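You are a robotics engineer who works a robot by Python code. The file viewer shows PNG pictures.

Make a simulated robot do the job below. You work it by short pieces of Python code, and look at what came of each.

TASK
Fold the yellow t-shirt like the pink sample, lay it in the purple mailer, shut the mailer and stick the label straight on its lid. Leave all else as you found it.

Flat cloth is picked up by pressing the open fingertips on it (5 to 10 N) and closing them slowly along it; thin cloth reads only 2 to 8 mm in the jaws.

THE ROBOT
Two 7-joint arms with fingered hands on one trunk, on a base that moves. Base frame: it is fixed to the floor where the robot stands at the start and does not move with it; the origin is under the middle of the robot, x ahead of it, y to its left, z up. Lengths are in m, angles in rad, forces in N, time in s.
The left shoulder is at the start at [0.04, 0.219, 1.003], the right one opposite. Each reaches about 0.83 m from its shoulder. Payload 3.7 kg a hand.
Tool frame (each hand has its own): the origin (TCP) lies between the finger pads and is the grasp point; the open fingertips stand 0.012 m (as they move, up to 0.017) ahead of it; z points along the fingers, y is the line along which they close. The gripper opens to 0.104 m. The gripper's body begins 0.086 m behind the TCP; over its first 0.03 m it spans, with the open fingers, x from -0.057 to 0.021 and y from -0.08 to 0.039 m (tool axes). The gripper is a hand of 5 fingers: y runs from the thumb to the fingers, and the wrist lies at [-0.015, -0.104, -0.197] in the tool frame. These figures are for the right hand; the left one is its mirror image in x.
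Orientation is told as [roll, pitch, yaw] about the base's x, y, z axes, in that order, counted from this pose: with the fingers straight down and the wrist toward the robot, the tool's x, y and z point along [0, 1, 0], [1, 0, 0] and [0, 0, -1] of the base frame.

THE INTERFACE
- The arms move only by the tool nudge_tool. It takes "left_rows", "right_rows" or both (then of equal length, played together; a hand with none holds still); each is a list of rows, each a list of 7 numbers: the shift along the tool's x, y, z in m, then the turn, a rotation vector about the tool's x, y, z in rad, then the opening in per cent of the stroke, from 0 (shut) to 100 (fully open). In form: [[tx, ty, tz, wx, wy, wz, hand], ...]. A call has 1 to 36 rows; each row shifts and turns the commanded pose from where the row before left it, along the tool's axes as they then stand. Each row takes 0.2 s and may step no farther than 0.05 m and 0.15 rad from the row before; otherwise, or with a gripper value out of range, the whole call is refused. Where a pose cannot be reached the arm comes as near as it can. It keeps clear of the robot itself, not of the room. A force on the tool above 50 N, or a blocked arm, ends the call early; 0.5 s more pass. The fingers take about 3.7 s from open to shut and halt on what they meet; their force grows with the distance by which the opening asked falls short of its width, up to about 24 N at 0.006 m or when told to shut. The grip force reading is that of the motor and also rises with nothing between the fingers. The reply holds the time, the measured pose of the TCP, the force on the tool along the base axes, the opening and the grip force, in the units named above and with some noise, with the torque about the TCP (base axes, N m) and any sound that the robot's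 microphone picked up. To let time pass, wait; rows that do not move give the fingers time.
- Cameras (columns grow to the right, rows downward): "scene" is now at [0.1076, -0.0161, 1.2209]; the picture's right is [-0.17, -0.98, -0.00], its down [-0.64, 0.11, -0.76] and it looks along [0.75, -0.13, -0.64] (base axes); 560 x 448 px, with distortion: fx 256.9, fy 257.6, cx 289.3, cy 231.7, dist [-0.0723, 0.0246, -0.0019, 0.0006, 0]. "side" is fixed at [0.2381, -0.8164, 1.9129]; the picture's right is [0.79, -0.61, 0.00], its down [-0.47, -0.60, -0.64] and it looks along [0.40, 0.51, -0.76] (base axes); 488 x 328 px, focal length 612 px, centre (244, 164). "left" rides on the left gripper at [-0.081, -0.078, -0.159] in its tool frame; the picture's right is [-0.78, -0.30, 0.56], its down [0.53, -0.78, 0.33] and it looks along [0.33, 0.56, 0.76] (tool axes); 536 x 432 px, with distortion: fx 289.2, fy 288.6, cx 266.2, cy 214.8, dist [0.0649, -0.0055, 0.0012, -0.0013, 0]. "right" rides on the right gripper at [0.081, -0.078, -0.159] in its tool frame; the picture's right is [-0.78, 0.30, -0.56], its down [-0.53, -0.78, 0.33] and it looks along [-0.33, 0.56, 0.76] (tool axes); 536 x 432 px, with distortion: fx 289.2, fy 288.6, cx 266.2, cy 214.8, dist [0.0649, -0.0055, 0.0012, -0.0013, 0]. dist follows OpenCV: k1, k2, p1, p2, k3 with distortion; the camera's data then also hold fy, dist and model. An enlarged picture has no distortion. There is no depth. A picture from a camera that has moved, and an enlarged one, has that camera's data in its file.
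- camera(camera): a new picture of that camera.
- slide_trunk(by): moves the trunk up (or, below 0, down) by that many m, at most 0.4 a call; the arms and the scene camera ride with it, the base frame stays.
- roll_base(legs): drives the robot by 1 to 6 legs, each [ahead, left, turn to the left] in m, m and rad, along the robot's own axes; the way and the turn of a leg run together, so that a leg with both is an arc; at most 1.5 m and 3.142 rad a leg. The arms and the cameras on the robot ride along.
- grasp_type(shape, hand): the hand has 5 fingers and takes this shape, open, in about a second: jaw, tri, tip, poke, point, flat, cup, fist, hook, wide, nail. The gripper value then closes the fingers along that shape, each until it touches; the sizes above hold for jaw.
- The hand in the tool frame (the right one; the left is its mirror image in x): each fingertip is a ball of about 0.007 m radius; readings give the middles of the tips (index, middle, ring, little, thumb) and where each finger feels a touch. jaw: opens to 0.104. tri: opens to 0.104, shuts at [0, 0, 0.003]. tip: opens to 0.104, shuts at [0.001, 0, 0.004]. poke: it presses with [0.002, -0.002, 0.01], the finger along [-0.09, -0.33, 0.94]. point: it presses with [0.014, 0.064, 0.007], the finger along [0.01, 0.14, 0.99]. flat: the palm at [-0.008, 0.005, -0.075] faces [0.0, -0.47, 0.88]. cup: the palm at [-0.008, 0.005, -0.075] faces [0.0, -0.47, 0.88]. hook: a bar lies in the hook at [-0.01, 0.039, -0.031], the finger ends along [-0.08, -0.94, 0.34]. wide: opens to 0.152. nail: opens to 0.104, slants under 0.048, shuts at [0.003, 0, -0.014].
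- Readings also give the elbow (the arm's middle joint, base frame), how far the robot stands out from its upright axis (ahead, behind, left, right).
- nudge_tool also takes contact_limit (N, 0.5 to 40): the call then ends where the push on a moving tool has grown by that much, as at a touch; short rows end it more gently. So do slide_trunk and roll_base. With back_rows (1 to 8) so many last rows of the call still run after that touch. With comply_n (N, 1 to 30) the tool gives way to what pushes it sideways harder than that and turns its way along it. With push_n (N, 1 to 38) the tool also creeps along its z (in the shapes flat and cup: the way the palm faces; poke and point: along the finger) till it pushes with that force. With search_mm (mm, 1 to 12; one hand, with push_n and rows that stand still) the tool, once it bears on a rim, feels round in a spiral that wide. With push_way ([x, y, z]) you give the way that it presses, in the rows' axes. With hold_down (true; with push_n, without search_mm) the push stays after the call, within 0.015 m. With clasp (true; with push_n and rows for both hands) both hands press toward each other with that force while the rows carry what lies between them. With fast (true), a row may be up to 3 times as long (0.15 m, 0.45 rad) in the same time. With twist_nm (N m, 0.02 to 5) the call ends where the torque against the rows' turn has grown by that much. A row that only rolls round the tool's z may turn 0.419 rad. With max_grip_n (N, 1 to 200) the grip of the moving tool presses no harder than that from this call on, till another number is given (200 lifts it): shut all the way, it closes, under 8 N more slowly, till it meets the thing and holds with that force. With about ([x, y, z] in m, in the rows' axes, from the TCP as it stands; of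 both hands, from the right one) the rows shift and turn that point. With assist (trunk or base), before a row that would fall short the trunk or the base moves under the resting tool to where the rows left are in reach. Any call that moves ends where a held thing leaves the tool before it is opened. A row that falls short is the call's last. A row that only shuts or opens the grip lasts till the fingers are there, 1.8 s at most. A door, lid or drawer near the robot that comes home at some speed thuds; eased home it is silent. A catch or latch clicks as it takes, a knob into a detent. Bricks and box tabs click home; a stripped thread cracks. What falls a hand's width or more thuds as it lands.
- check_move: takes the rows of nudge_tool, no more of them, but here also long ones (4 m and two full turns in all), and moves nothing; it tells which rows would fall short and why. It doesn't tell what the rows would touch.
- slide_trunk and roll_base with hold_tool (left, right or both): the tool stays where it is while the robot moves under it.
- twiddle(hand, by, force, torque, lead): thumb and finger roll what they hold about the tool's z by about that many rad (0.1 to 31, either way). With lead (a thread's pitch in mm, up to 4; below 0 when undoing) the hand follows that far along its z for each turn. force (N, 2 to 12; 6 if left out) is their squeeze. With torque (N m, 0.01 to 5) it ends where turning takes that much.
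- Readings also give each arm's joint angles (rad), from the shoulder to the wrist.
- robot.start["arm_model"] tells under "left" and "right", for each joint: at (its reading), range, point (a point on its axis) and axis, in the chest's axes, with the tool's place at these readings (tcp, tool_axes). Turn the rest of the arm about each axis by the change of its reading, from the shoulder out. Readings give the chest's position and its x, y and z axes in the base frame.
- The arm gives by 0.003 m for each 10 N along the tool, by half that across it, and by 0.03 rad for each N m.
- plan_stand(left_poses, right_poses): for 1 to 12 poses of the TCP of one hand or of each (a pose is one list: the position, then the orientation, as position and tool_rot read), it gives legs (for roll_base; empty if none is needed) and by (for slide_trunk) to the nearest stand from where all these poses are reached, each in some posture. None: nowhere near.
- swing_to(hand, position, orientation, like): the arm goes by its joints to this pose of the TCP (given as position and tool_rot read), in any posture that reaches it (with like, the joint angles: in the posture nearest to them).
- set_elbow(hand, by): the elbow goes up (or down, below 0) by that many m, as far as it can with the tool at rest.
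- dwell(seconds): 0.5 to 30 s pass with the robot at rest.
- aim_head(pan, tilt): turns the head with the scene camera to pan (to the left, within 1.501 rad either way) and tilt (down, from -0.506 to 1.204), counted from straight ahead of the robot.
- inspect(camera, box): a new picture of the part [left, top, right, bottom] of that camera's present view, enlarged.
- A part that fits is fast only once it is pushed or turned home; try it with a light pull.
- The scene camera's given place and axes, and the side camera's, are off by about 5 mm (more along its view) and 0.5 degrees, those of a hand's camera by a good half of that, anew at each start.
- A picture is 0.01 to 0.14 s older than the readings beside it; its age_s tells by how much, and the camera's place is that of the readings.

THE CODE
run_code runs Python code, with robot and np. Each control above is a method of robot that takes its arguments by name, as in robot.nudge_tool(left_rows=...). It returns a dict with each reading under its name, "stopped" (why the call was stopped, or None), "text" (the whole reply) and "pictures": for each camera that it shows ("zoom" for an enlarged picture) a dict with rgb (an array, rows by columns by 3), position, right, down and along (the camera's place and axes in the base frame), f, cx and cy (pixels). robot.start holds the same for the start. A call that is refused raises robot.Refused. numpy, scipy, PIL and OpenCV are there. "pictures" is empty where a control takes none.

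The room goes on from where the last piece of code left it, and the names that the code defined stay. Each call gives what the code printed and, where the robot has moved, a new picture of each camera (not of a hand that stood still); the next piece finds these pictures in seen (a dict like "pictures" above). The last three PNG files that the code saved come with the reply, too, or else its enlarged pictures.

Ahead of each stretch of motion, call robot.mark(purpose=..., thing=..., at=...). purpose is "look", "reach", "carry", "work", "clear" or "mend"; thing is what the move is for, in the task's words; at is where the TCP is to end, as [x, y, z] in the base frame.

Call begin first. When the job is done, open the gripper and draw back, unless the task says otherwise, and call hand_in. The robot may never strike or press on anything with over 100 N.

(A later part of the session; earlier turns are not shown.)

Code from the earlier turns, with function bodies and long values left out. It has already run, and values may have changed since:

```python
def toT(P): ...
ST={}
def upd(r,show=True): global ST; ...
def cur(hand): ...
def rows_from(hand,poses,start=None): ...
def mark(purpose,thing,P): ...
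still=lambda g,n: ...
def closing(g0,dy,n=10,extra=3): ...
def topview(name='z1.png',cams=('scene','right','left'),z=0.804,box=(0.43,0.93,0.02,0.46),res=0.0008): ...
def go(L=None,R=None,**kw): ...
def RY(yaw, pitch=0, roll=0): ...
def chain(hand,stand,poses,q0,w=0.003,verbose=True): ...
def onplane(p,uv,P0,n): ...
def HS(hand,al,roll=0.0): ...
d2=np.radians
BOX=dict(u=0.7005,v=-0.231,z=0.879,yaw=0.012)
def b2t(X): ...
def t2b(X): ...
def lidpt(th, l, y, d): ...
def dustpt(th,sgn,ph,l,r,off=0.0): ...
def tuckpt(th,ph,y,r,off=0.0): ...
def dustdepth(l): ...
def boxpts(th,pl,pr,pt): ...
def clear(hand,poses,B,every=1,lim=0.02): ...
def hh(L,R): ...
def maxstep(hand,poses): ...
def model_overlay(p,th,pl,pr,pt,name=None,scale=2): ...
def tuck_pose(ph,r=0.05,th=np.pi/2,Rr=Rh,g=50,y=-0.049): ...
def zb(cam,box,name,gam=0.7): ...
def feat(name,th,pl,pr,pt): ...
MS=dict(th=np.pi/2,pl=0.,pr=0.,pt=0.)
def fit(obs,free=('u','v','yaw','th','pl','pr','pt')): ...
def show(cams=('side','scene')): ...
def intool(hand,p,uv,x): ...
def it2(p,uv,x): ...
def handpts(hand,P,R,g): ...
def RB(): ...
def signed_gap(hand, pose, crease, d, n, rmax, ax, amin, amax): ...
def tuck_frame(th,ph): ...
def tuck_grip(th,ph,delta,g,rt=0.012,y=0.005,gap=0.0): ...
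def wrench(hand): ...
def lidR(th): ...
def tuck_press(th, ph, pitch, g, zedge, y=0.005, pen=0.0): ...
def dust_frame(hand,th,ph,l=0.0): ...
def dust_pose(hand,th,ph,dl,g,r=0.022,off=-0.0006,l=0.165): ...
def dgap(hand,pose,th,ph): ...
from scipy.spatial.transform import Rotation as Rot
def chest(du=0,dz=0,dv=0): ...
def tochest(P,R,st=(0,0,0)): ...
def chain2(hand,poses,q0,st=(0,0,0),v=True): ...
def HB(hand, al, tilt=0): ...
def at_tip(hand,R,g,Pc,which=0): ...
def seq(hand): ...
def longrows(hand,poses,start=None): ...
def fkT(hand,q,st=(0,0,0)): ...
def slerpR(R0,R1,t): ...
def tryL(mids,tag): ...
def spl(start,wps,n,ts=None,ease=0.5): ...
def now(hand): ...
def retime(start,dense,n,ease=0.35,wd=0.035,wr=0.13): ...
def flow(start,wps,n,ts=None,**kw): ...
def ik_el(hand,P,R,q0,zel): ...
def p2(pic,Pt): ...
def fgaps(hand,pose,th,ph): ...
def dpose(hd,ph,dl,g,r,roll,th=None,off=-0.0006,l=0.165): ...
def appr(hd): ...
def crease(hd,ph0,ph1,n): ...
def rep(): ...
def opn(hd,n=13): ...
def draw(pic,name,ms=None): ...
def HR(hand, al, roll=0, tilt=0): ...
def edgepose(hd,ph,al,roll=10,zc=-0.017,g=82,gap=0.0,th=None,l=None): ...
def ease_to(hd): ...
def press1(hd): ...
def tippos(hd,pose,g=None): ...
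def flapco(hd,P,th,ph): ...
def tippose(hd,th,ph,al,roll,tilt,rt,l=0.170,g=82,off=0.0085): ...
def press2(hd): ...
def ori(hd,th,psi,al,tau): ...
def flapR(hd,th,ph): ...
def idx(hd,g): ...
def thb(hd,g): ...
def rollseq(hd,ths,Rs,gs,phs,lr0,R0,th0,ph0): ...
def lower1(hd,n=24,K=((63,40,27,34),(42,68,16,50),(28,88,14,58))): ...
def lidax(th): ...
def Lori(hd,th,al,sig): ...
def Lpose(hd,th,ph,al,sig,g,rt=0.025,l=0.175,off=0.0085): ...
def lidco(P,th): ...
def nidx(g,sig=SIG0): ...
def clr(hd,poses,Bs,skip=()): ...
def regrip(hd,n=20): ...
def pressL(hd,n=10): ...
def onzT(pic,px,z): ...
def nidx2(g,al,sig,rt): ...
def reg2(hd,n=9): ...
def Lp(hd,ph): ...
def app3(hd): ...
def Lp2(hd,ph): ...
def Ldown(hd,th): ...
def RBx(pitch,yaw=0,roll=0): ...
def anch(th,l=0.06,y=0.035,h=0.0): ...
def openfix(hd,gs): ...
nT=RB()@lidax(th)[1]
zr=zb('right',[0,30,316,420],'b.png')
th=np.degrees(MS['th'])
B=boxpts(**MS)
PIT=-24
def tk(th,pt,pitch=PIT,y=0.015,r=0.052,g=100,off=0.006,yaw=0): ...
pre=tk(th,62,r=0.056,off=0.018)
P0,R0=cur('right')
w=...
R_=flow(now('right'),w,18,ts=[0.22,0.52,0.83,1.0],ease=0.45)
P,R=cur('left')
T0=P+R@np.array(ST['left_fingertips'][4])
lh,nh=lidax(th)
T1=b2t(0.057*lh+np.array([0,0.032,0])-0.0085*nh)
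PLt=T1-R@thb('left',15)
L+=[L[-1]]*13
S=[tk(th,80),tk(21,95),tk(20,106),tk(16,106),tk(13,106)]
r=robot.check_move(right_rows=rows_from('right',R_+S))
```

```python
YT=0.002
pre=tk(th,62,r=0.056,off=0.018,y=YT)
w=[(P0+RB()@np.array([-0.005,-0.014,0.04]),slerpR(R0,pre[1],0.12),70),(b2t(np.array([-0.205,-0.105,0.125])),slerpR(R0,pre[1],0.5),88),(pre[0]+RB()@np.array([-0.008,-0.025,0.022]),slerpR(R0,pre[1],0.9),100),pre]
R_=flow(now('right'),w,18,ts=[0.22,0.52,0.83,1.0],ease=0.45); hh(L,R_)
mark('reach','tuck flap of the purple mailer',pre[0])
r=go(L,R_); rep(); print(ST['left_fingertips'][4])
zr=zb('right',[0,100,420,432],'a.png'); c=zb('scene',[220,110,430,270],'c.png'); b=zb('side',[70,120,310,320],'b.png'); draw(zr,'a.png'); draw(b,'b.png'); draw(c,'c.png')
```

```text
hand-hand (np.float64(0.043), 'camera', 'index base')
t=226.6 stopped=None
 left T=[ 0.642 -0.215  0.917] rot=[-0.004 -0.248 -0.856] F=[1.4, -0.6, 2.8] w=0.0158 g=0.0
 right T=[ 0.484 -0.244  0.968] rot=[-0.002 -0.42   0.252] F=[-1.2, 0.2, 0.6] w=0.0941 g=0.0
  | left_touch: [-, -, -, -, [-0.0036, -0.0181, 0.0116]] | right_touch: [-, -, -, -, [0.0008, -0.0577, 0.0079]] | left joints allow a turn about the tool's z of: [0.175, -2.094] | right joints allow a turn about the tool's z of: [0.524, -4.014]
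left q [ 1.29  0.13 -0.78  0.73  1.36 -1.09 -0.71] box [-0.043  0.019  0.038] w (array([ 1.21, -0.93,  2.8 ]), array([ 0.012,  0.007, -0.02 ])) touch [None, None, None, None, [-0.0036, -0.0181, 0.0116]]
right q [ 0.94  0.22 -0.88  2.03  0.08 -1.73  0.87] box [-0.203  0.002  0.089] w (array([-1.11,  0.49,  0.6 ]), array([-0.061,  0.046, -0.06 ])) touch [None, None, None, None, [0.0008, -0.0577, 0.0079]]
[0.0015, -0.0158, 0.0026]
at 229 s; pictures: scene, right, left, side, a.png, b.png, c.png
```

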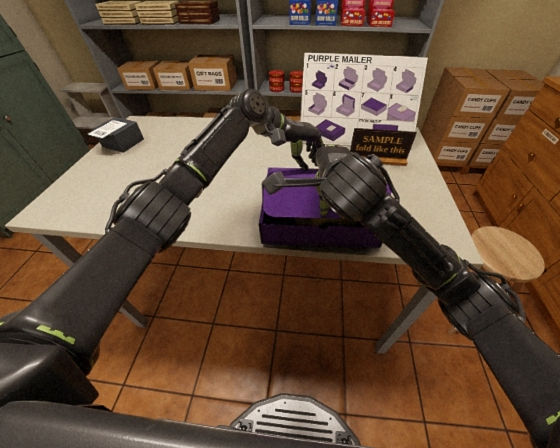

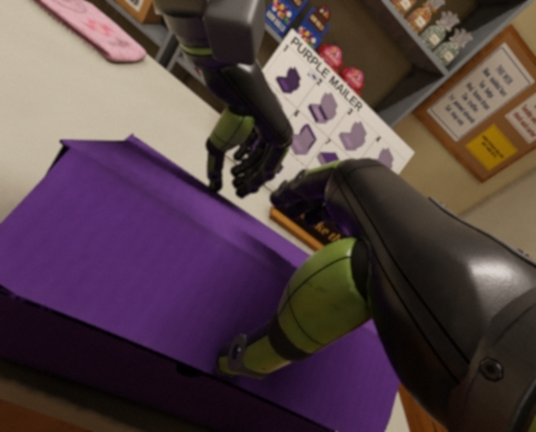

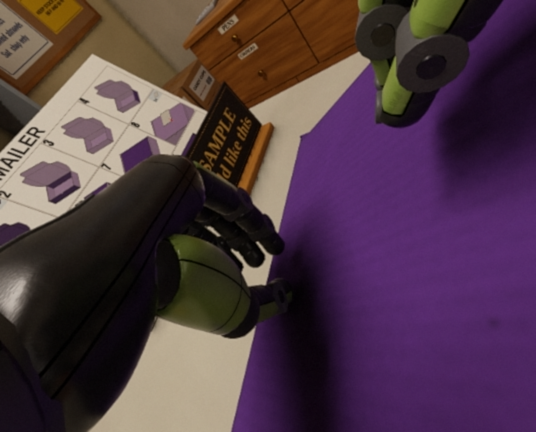

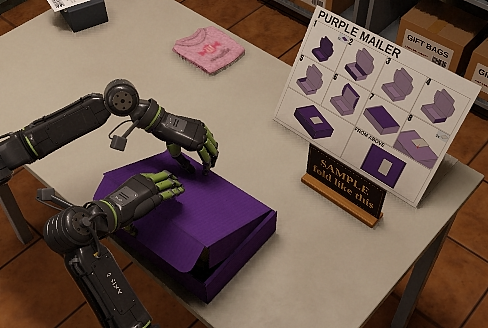

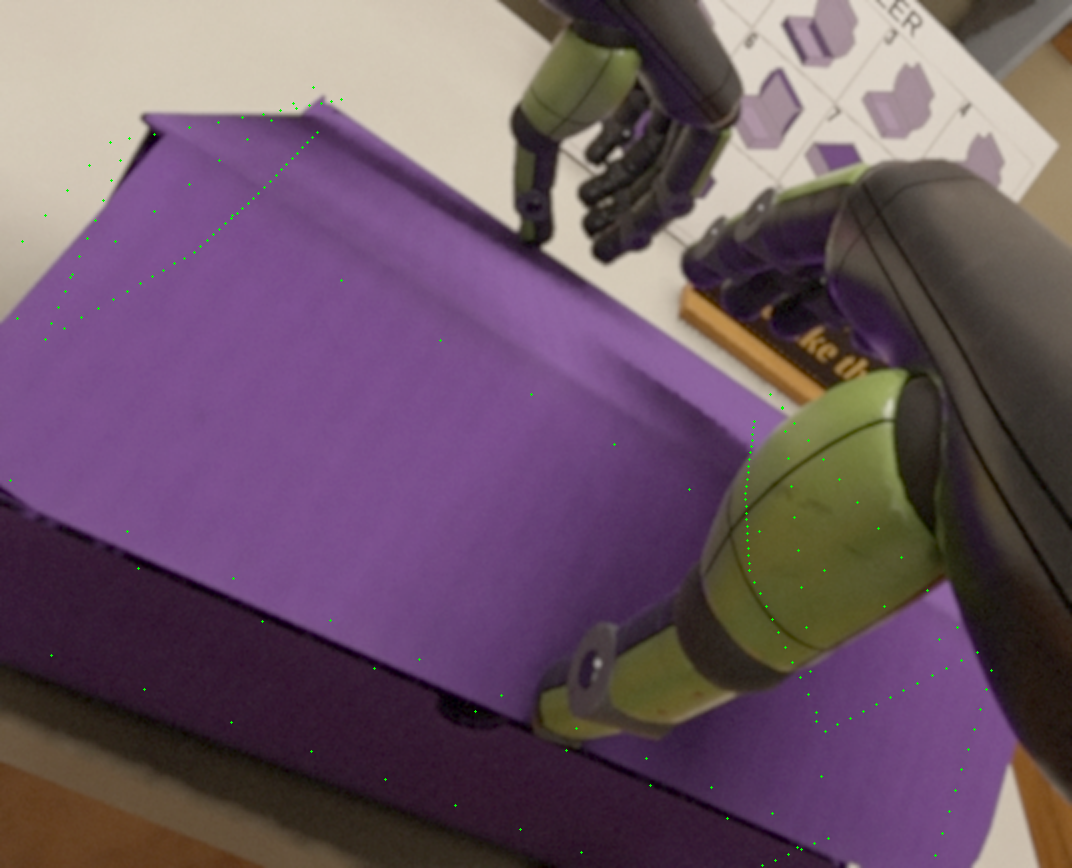

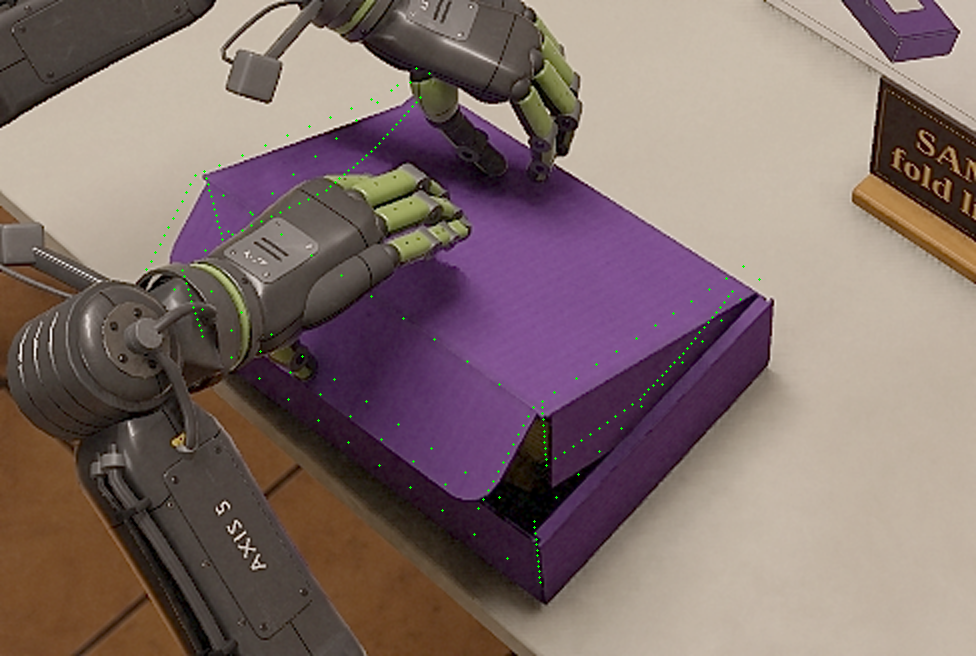

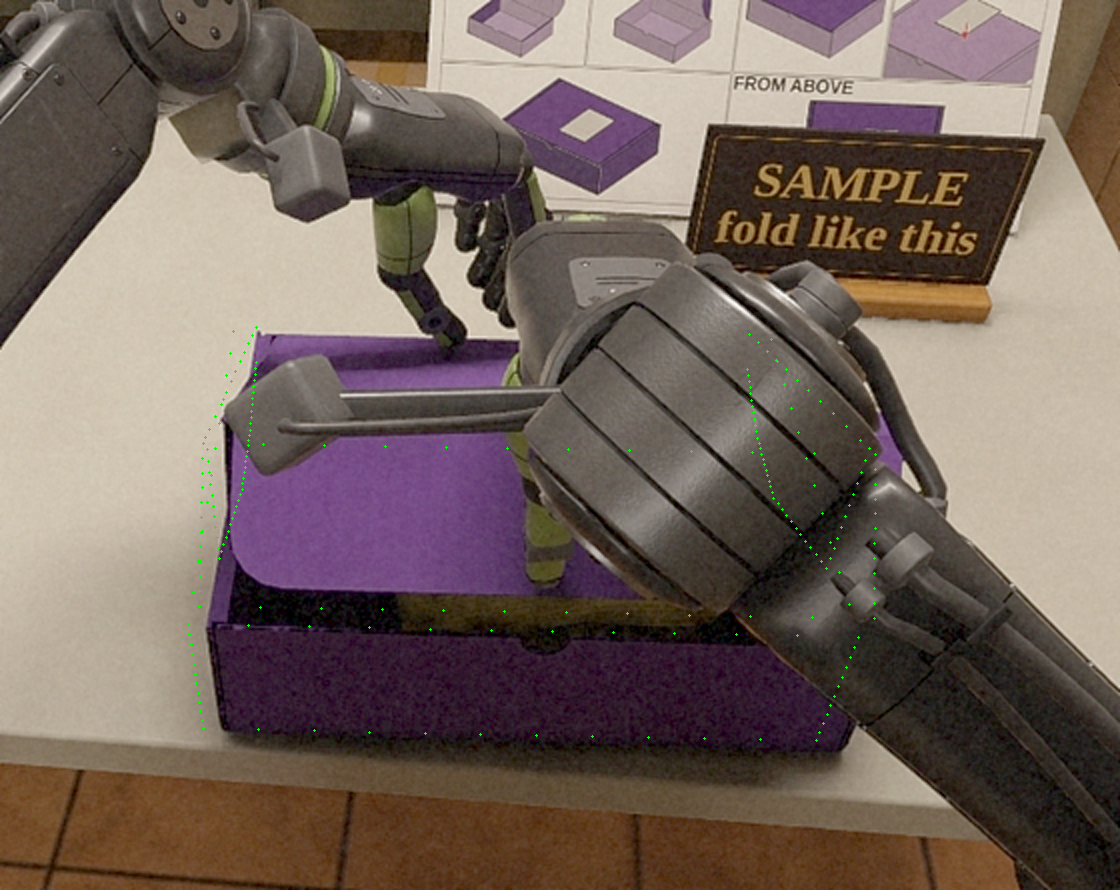

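```python
r=robot.dwell(seconds=0.5); upd(r); rep(); print(ST['right_fingertips'][4],ST['left_fingertips'][4])
zr=zb('right',[0,100,420,432],'a.png'); c=zb('scene',[220,110,430,270],'c.png'); b=zb('side',[70,120,310,320],'b.png')
```

```text
t=231.2 stopped=None
 left T=[ 0.642 -0.215  0.917] rot=[-0.002 -0.248 -0.856] F=[1.4, 0.7, 4.4] w=0.0129 g=0.2
 right T=[ 0.484 -0.244  0.968] rot=[-0.002 -0.42   0.252] F=[-0.8, 0.2, 0.4] w=0.0907 g=0.0
  | left_mean force: [1.48, 0.38, 3.08] | left_touch: [-, -, -, -, [-0.0027, -0.0197, 0.013]] | right_mean force: [-0.92, 0.33, 0.44] | right_touch: [-, -, -, -, [0.0011, -0.0533, 0.0086]]
left q [ 1.29  0.13 -0.78  0.73  1.36 -1.09 -0.71] box [-0.043  0.02   0.038] w (array([1.53, 0.34, 4.4 ]), array([ 0.073,  0.043, -0.05 ])) touch [None, None, None, None, [-0.0027, -0.0197, 0.013]]
right q [ 0.94  0.22 -0.88  2.03  0.08 -1.73  0.87] box [-0.203  0.002  0.089] w (array([-0.73,  0.39,  0.4 ]), array([-0.063,  0.037, -0.06 ])) touch [None, None, None, None, [0.0011, -0.0533, 0.0086]]
[0.0017, -0.056, 0.0004] [0.0002, -0.0159, 0.0035]
at 233 s; pictures: scene, side, a.png, c.png, b.png
```

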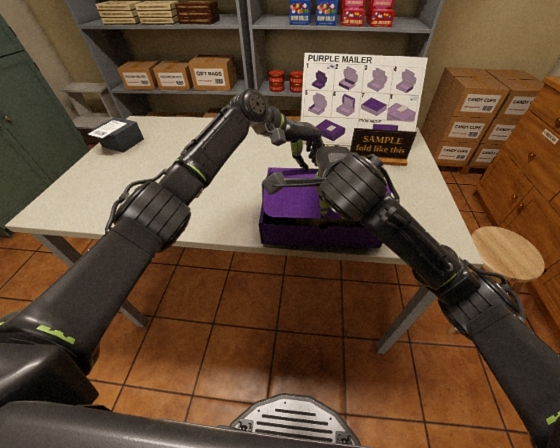

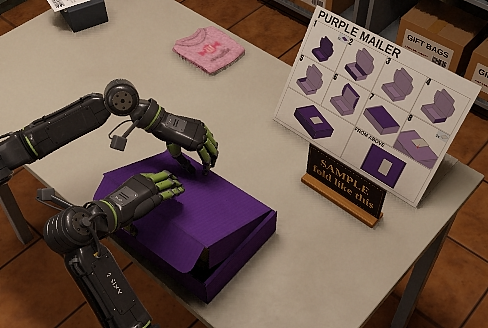

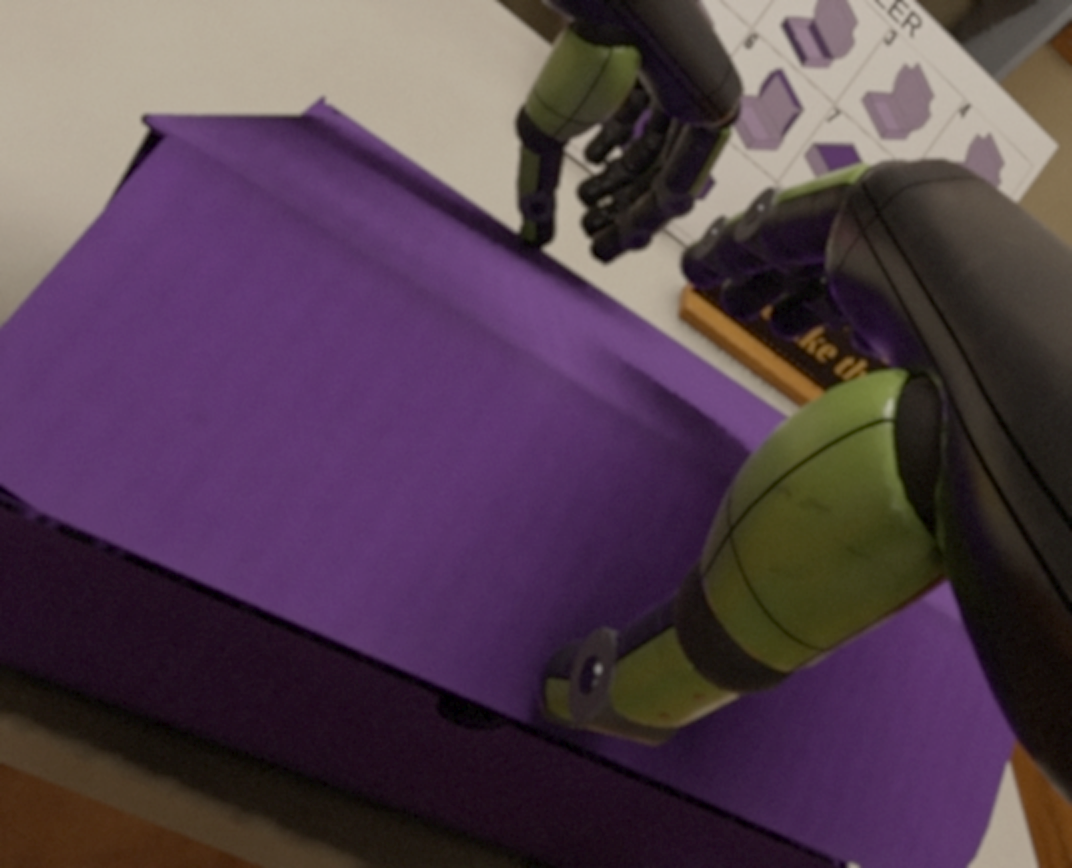

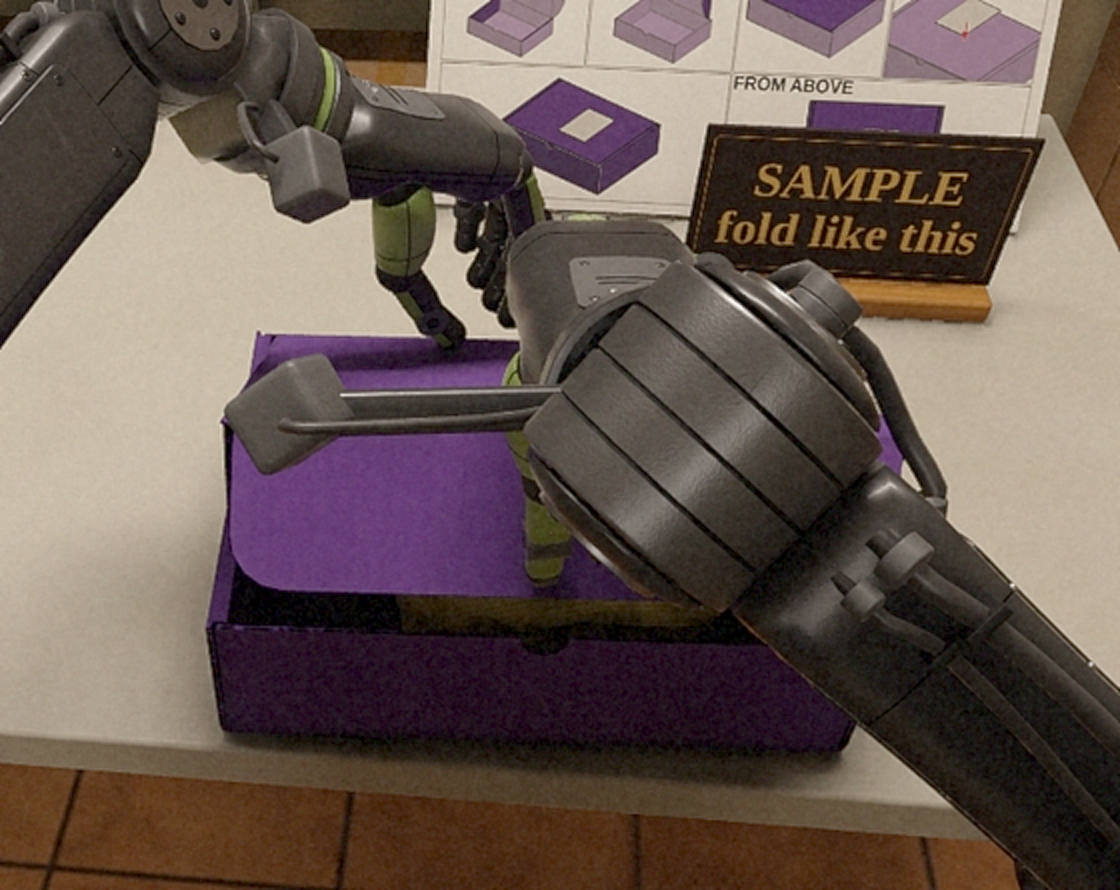

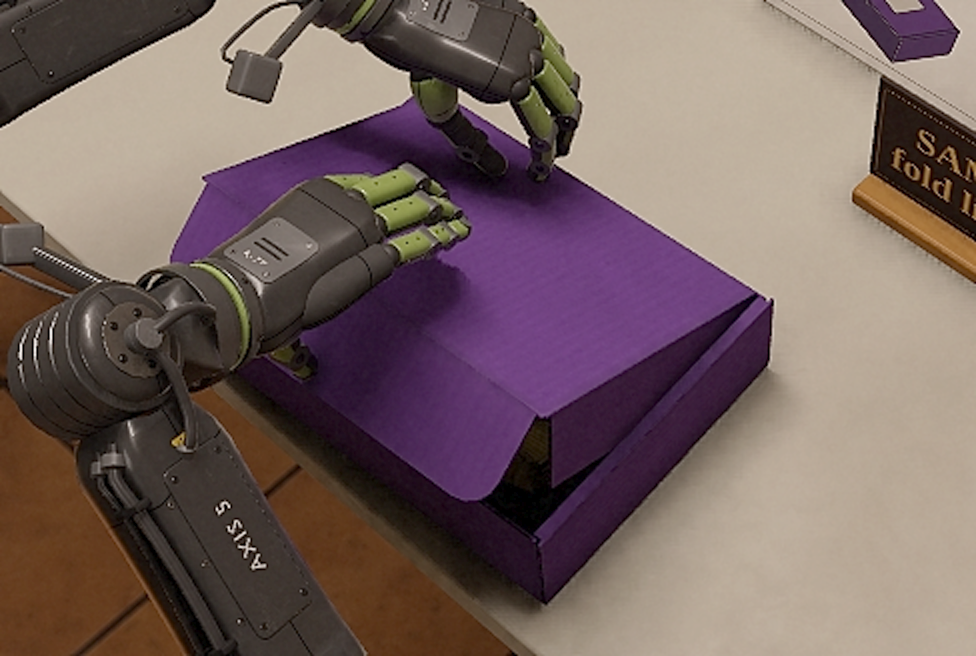

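```python
fit([(b,'FRt',(540,541)),(b,'FRb',(546,601)),(b,'BRt',(773,299)),(b,'BRb',(769,366)),(b,'TL',(203,178)),(b,'TR',(548,417)),(c,'FLt',(206,622)),(c,'FLb',(223,730)),(c,'FRb',(843,751)),(c,'TL',(225,421))],free=('u','v','yaw','th'))
S1=dict(BOX)
fit([(zr,'TL',(148,120)),(zr,'BLt',(323,99))],free=('u','v','th'))
def edgeres(pt):
    out=[]
    for pic,pts in((zr,[(10,492),(430,678),(840,858)]),(c,[(300,591),(540,597)]),(b,[(350,428),(450,494)])):
        e0,e1=[2*p2(pic,tuckpt(MS['th'],d2(pt),y,0.066)) for y in(0.05,-0.05)]; d=(e1-e0)/np.linalg.norm(e1-e0)
        out.append([round(float(np.cross(d,np.array(p)-e0)),1) for p in pts])
    return out
for pt in(60,64,68,72,76): print(pt,edgeres(pt))
th=np.degrees(MS['th'])
P,R=cur('left'); print('L thumb',lidco(P+R@np.array(ST['left_fingertips'][4]),th))
P,R=cur('right'); print('R thumb',lidco(P+R@np.array(ST['right_fingertips'][4]),th),'touch',lidco(P+R@np.array(ST['right_touch'][4]),th))
draw(zr,'a.png')
```

```text
u 0.6833 v -0.2477 yaw 2.8 | th 24.4 pl 90.0 pr 90.0 pt 62.0 {'FRt0': 0.4, 'FRb1': 0.5, 'BRt2': 0.7, 'BRb3': 1.8, 'TL4': 3.6, 'TR5': 3.2, 'FLt6': 2.9, 'FLb7': 0.9, 'FRb8': 1.4, 'TL9': 2.7}
u 0.6800 v -0.2395 yaw 2.8 | th 25.0 pl 90.0 pr 90.0 pt 62.0 {'TL0': 1.2, 'BLt1': 1.2}
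60 [[2.0, -3.7, -10.7], [0.9, -1.4], [6.8, -1.2]]
64 [[6.3, -0.1, -7.8], [-0.6, -2.9], [9.1, 1.2]]
68 [[12.5, 5.1, -3.6], [-1.3, -3.6], [11.9, 4.1]]
72 [[20.3, 11.6, 1.7], [-1.1, -3.5], [15.3, 7.5]]
76 [[29.6, 19.4, 8.0], [-0.2, -2.6], [19.1, 11.5]]
L thumb [ 0.052  0.04  -0.01 ]
R thumb [0.252 0.005 0.045] touch [0.244 0.005 0.049]
at 233 s; pictures: a.png
```

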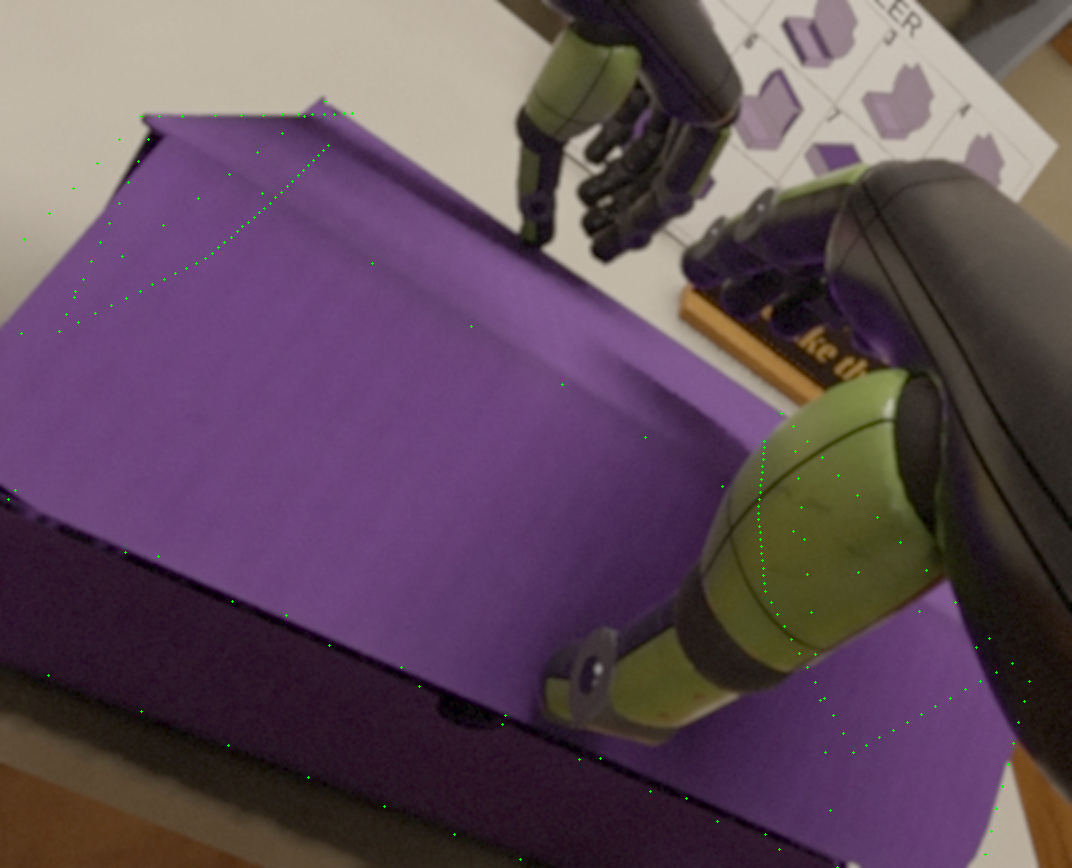

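```python
MS['pt']=d2(63)
def leftdown(th0,ths):
    P,R=cur('left'); T0=t2b(P+R@thb('left',15)); out=[]
    for t in ths:
        Rr=Rot.from_rotvec([0,d2(t-th0),0]).as_matrix(); out.append((P+RB()@(Rr@T0-T0),R,15))
    return out
s=np.arange(1,12)/11; s=0.6*s+0.4*(0.5-0.5*np.cos(np.pi*s))
ths=25-2.0*s; pts_=63+(105-63)*s
P,R=cur('right'); print(flapco.__name__, t2b(P), t2b(tk(25,63,r=0.0555,off=0.011,y=0.004)[0]))
R_=[tk(t,p,y=0.004,r=0.0555-0.0075*x,off=0.011-0.005*min(1,x*1.5)) for t,p,x in zip(ths,pts_,s)]
L=leftdown(25,ths); print(t2b(L[-1][0])-t2b(cur('left')[0]),maxstep('right',R_)); hh(L,R_)
mark('work','tuck flap of the purple mailer',R_[-1][0])
r=go(L,R_); rep(); print(ST['right_fingertips'][4],ST['left_fingertips'][4])
MS['th']=d2(23); MS['pt']=d2(105)
zr=zb('right',[0,100,420,432],'a.png'); c=zb('scene',[220,110,430,270],'c.png'); b=zb('side',[70,120,310,320],'b.png'); draw(zr,'a.png')
```

```text
flapco [-0.196  0.005  0.089] [-0.195  0.004  0.094]
[-0.001  0.    -0.002] (np.float64(0.005), np.float64(0.027))
hand-hand (np.float64(0.043), 'camera', 'index base')
t=236.7 stopped=None
 left T=[ 0.641 -0.215  0.915] rot=[-0.002 -0.248 -0.857] F=[2.6, 0.3, 2.5] w=0.0142 g=0.0
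 right T=[ 0.519 -0.244  0.944] rot=[-0.001 -0.414  0.225] F=[-4.5, -0.2, 1.7] w=0.0917 g=0.1
  | left_touch: [-, -, -, -, [-0.0027, -0.0198, 0.0116]] | right_touch: [-, -, -, -, [0.0011, -0.0528, 0.0043]] | left joints allow a turn about the tool's z of: [0.175, -2.094] | right joints allow a turn about the tool's z of: [1.047, -3.84]
left q [ 1.28  0.13 -0.78  0.74  1.35 -1.09 -0.71] box [-0.038  0.026  0.036] w (array([ 2.6 , -0.29,  2.5 ]), array([ 0.037, -0.019, -0.02 ])) touch [None, None, None, None, [-0.0027, -0.0198, 0.0116]]
right q [ 0.93  0.21 -0.88  1.88  0.05 -1.6   0.88] box [-0.161  0.004  0.065] w (array([-4.43,  0.81,  1.7 ]), array([-0.074,  0.171, -0.08 ])) touch [None, None, None, None, [0.0011, -0.0528, 0.0043]]
[0.0011, -0.0581, 0.0015] [0.0002, -0.0159, 0.0035]
at 239 s; pictures: scene, right, side, c.png, b.png, a.png
```

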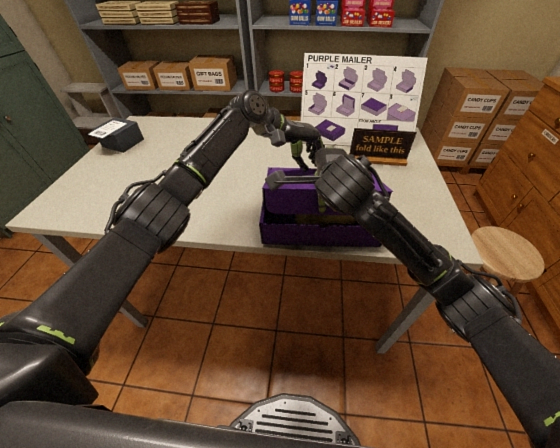

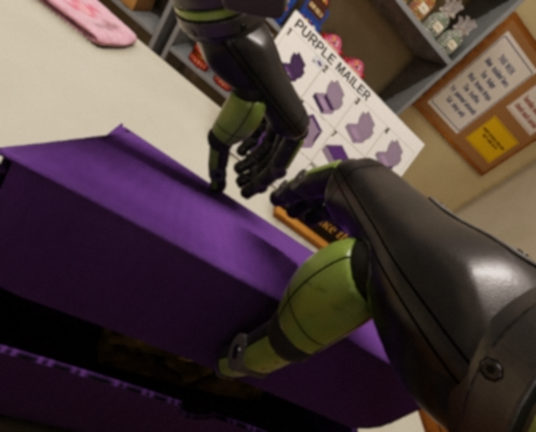

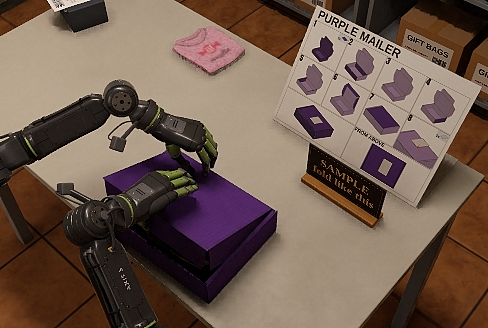

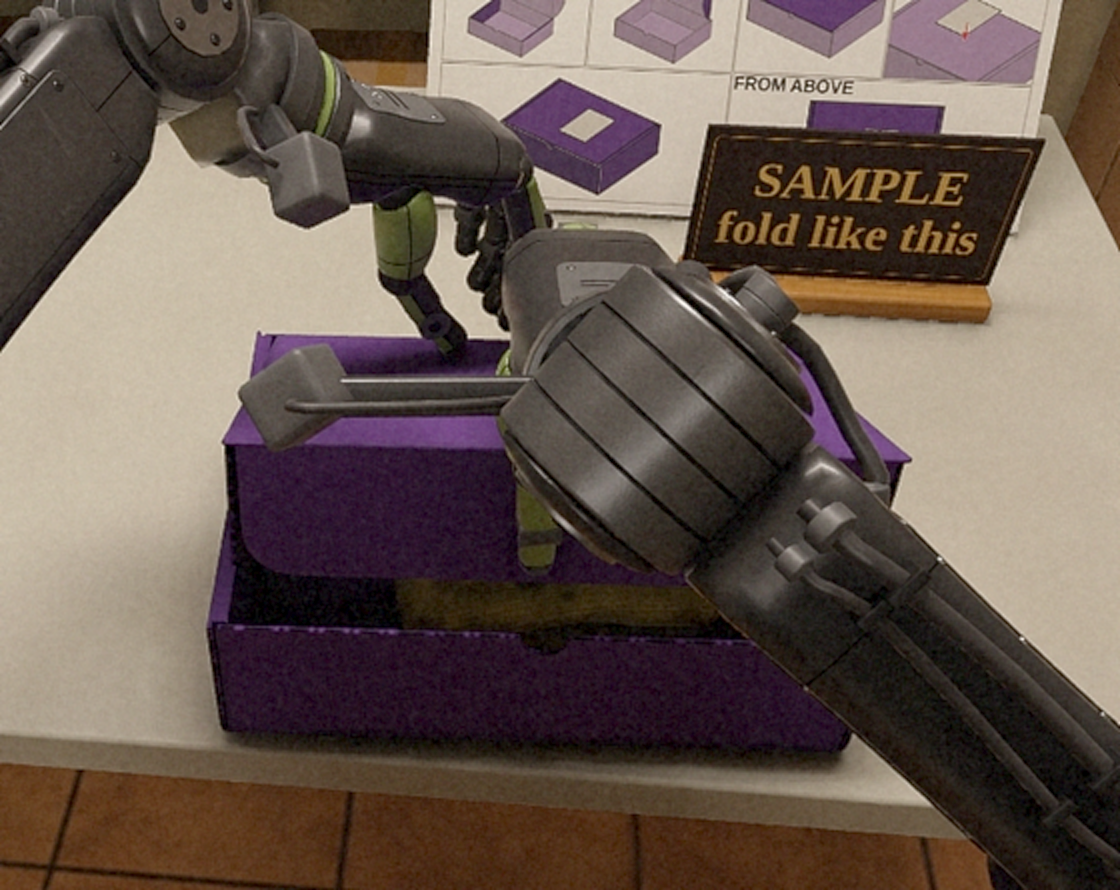

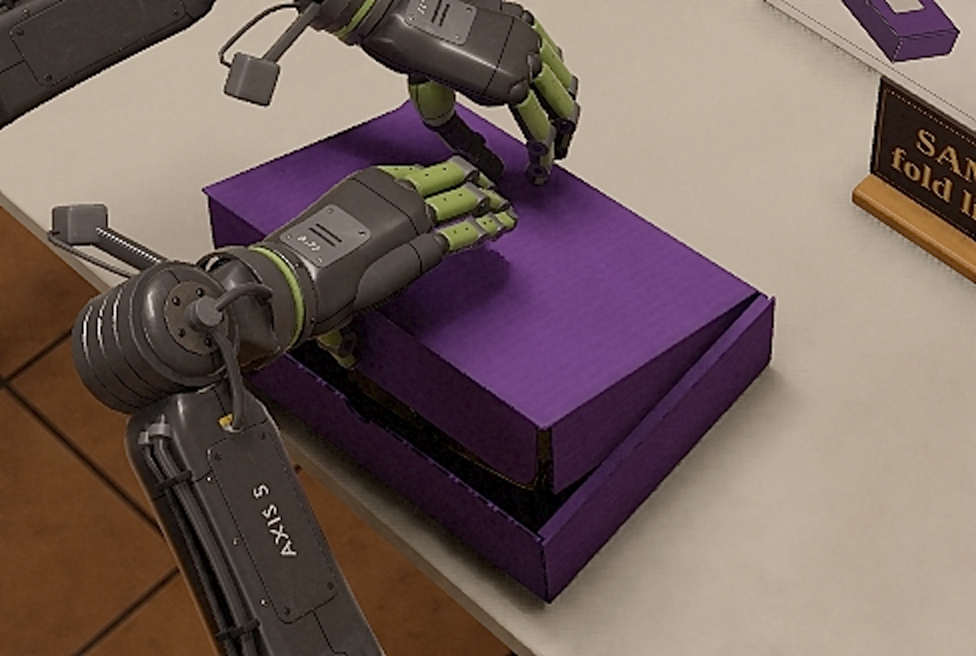

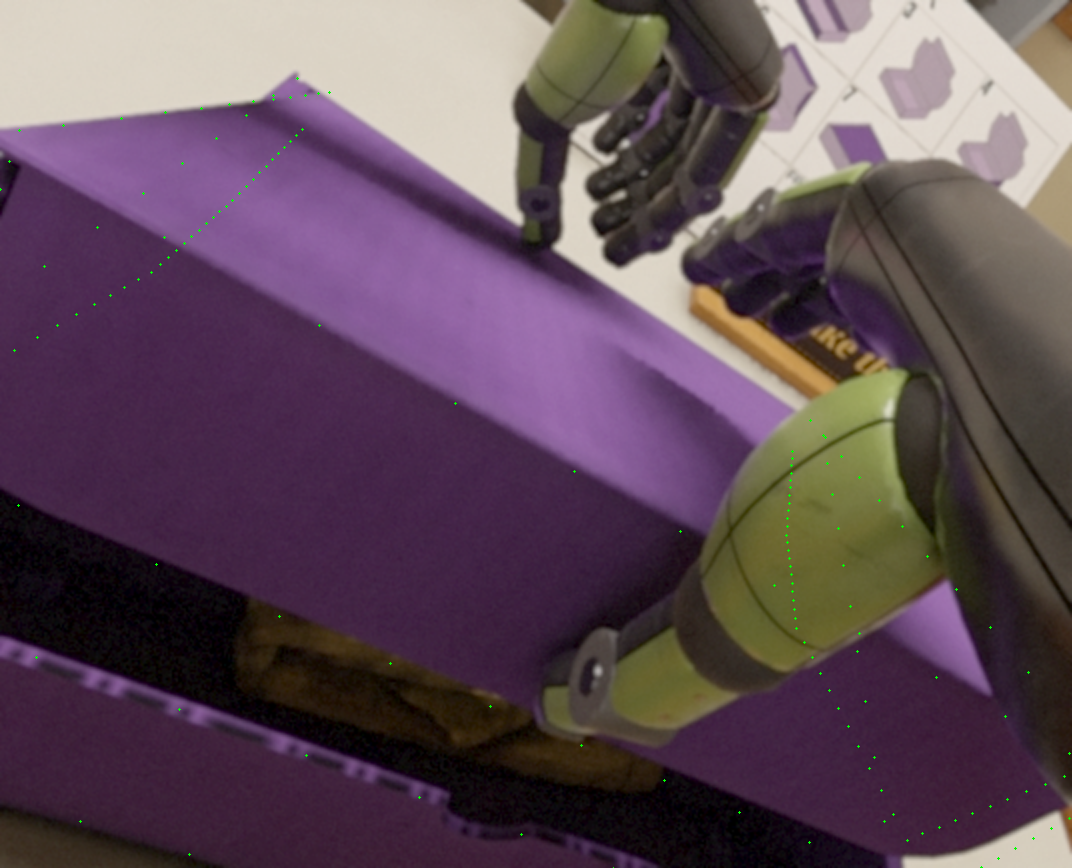

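```python
s=np.arange(1,10)/9; s=0.6*s+0.4*(0.5-0.5*np.cos(np.pi*s))
ths=23-9.0*s
R_=[tk(t,105,y=0.004,r=0.048,off=0.006,pitch=PIT-1.5*x) for t,x in zip(ths,s)]
L=leftdown(23,ths); print(t2b(L[-1][0])-t2b(cur('left')[0])); hh(L,R_)
clr('right',R_[-1:],boxpts(d2(14),d2(90),d2(90),d2(105)),skip=('thumb tip',)); clr('left',L[-1:],boxpts(d2(14),d2(90),d2(90),d2(105)),skip=('thumb tip',))
mark('work','lid of the purple mailer',R_[-1][0])
r=go(L,R_); rep(); print(ST['right_fingertips'][4],ST['left_fingertips'][4])
MS['th']=d2(14)
zr=zb('right',[0,100,420,432],'a.png'); c=zb('scene',[220,110,430,270],'c.png'); b=zb('side',[70,120,310,320],'b.png'); draw(zr,'a.png')
```

```text
[-0.004  0.    -0.007]
hand-hand (np.float64(0.043), 'camera', 'palm')
right {'lid': (0.0097, 'thumb base', 0), 'tuck': (0.0073, 'thumb mid', 0), 'walls': (0.0169, 'thumb mid', 0)}
left {'lid': (0.0098, 'index tip', 0), 'walls': (0.0286, 'ring tip', 0)}
t=242.1 stopped=None
 left T=[ 0.636 -0.215  0.908] rot=[-0.002 -0.248 -0.855] F=[2.0, 0.5, 3.5] w=0.0165 g=0.1
 right T=[ 0.517 -0.243  0.912] rot=[ 0.005 -0.44   0.222] F=[-4.2, -0.9, 1.0] w=0.0921 g=0.1
  | left_touch: [-, -, -, -, [-0.0046, -0.018, 0.0115]] | right_touch: [-, -, -, -, [0.0007, -0.0524, 0.0032]] | left joints allow a turn about the tool's z of: [0.175, -2.094] | right joints allow a turn about the tool's z of: [1.047, -4.014]
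left q [ 1.26  0.15 -0.78  0.78  1.34 -1.08 -0.69] box [-0.042  0.027  0.029] w (array([2.06, 0.04, 3.5 ]), array([ 0.075,  0.014, -0.03 ])) touch [None, None, None, None, [-0.0046, -0.018, 0.0115]]
right q [ 0.85  0.23 -0.92  1.89 -0.03 -1.53  0.92] box [-0.163  0.004  0.033] w (array([-4.29,  0.06,  1.  ]), array([-0.098,  0.156, -0.06 ])) touch [None, None, None, None, [0.0007, -0.0524, 0.0032]]
[0.0011, -0.0579, 0.001] [0.0002, -0.0164, 0.002]
at 244 s; pictures: scene, right, left, side, c.png, b.png, a.png
```

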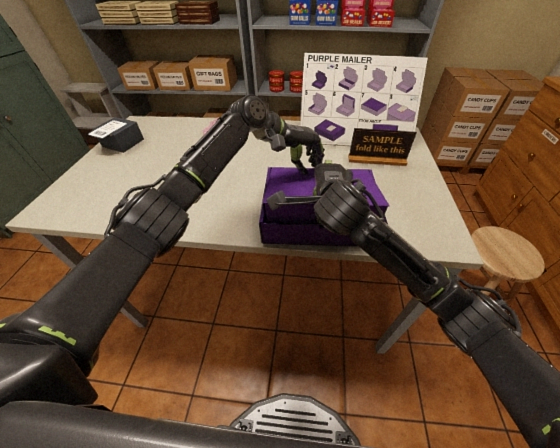

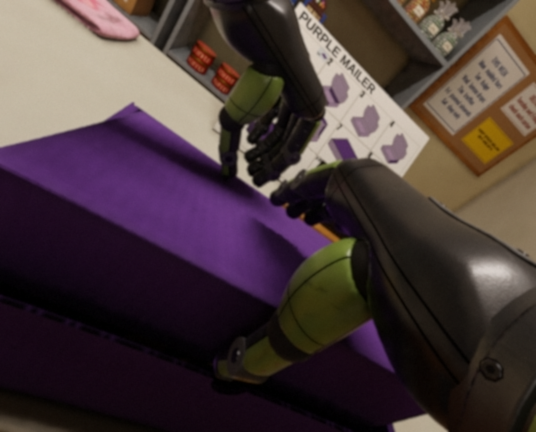

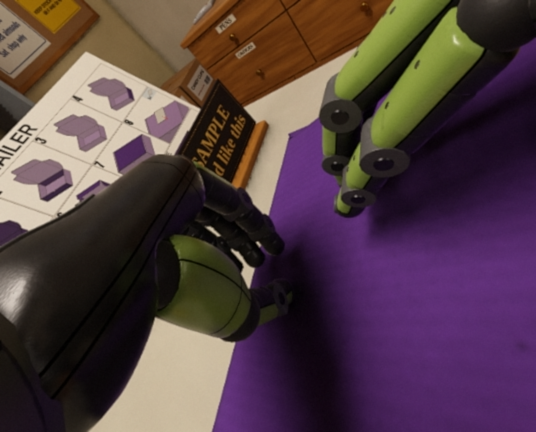

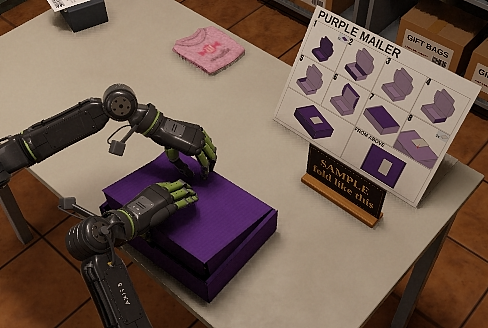

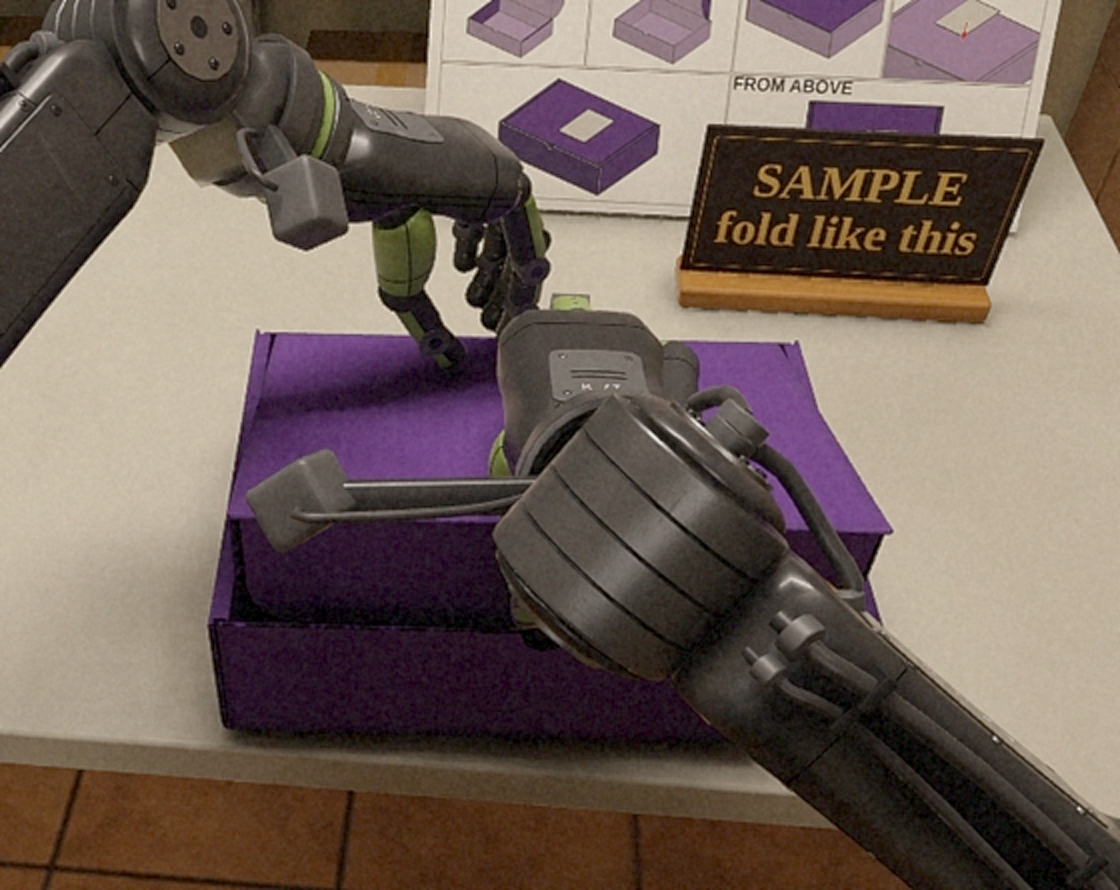

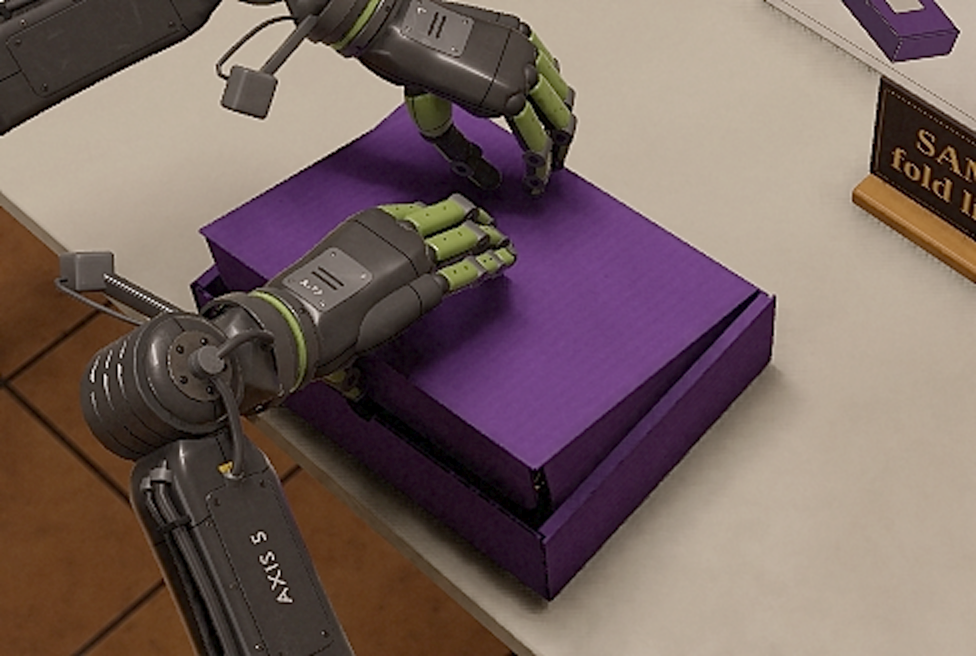

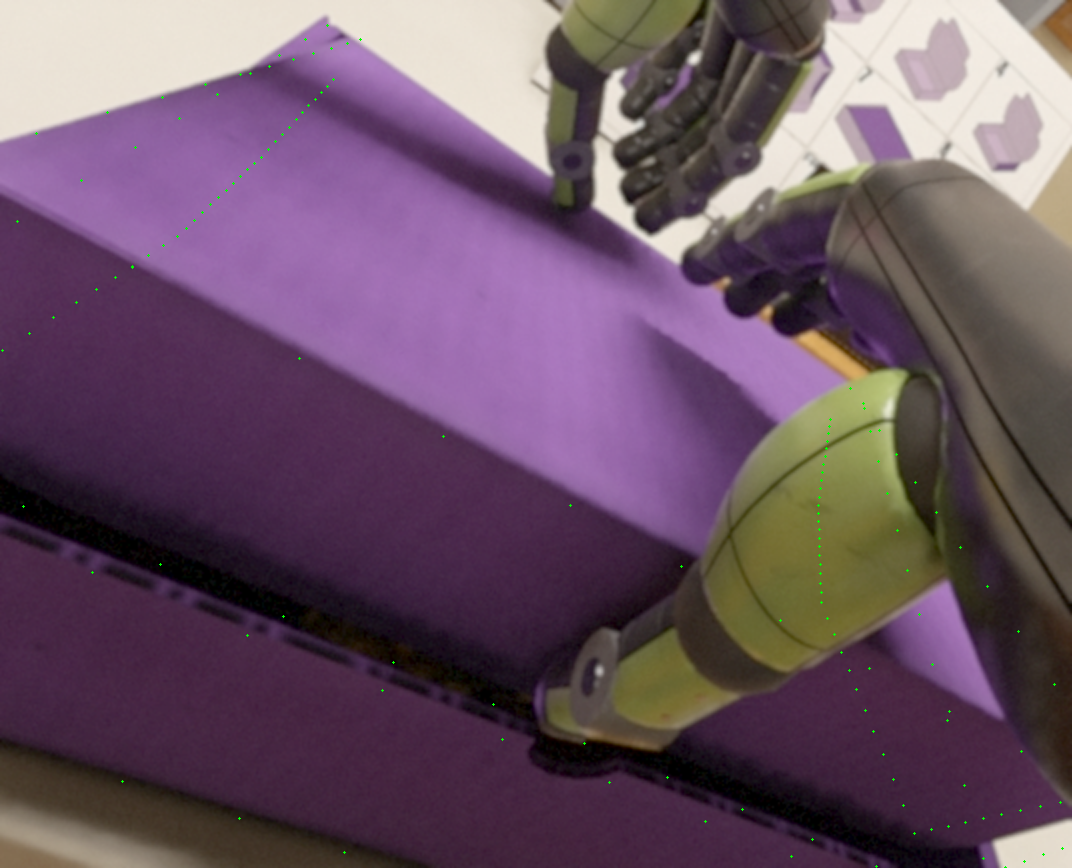

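```python
keep=dict(BOX)
fit([(b,'FRt',(544,540)),(b,'FRb',(550,599)),(b,'BRt',(775,297)),(b,'BRb',(771,364)),(b,'TL',(199,232)),(b,'TR',(541,470)),(b,'FLt',(192,287)),(c,'FLt',(209,620)),(c,'FLb',(225,728)),(c,'TL',(228,518)),(c,'TR',(891,532))],free=('u','v','yaw','th'))
print('shift since last scene/side fit',BOX['u']-S1['u'],BOX['v']-S1['v'],np.degrees(BOX['yaw']-S1['yaw']))
for pt in(100,105,110,115): print(pt,t2b(tuckpt(MS['th'],d2(pt),0,0.066)))
du,dv,dy=BOX['u']-S1['u'],BOX['v']-S1['v'],BOX['yaw']-S1['yaw']
BOX.update(keep); BOX['u']+=du; BOX['v']+=dv; BOX['yaw']+=dy
th=np.degrees(MS['th']); P,R=cur('right')
print([lidco(P+R@np.array(t),th).round(3) for t in ST['right_fingertips']], t2b(P+R@np.array(ST['right_fingertips'][4])))
```

```text
u 0.6837 v -0.2470 yaw 3.4 | th 13.8 pl 90.0 pr 90.0 pt 105.0 {'FRt0': 0.2, 'FRb1': 0.7, 'BRt2': 1.3, 'BRb3': 2.4, 'TL4': 3.4, 'TR5': 4.3, 'FLt6': 3.5, 'FLt7': 4.1, 'FLb8': 2.2, 'TL9': 3.5, 'TR10': 2.1}
shift since last scene/side fit 0.00042531212386343054 0.0007214936858169485 0.5877131433384966
100 [-0.216 -0.    -0.014]
105 [-0.21  -0.    -0.014]
110 [-0.205 -0.    -0.014]
115 [-0.199 -0.    -0.013]
[array([ 0.119,  0.01 , -0.027]), array([ 0.119, -0.008, -0.026]), array([ 0.12 , -0.023, -0.03 ]), array([ 0.135, -0.039, -0.042]), array([0.211, 0.007, 0.045])] [-0.216  0.007  0.007]
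at 244 s; pictures: none, as the robot has not moved
```

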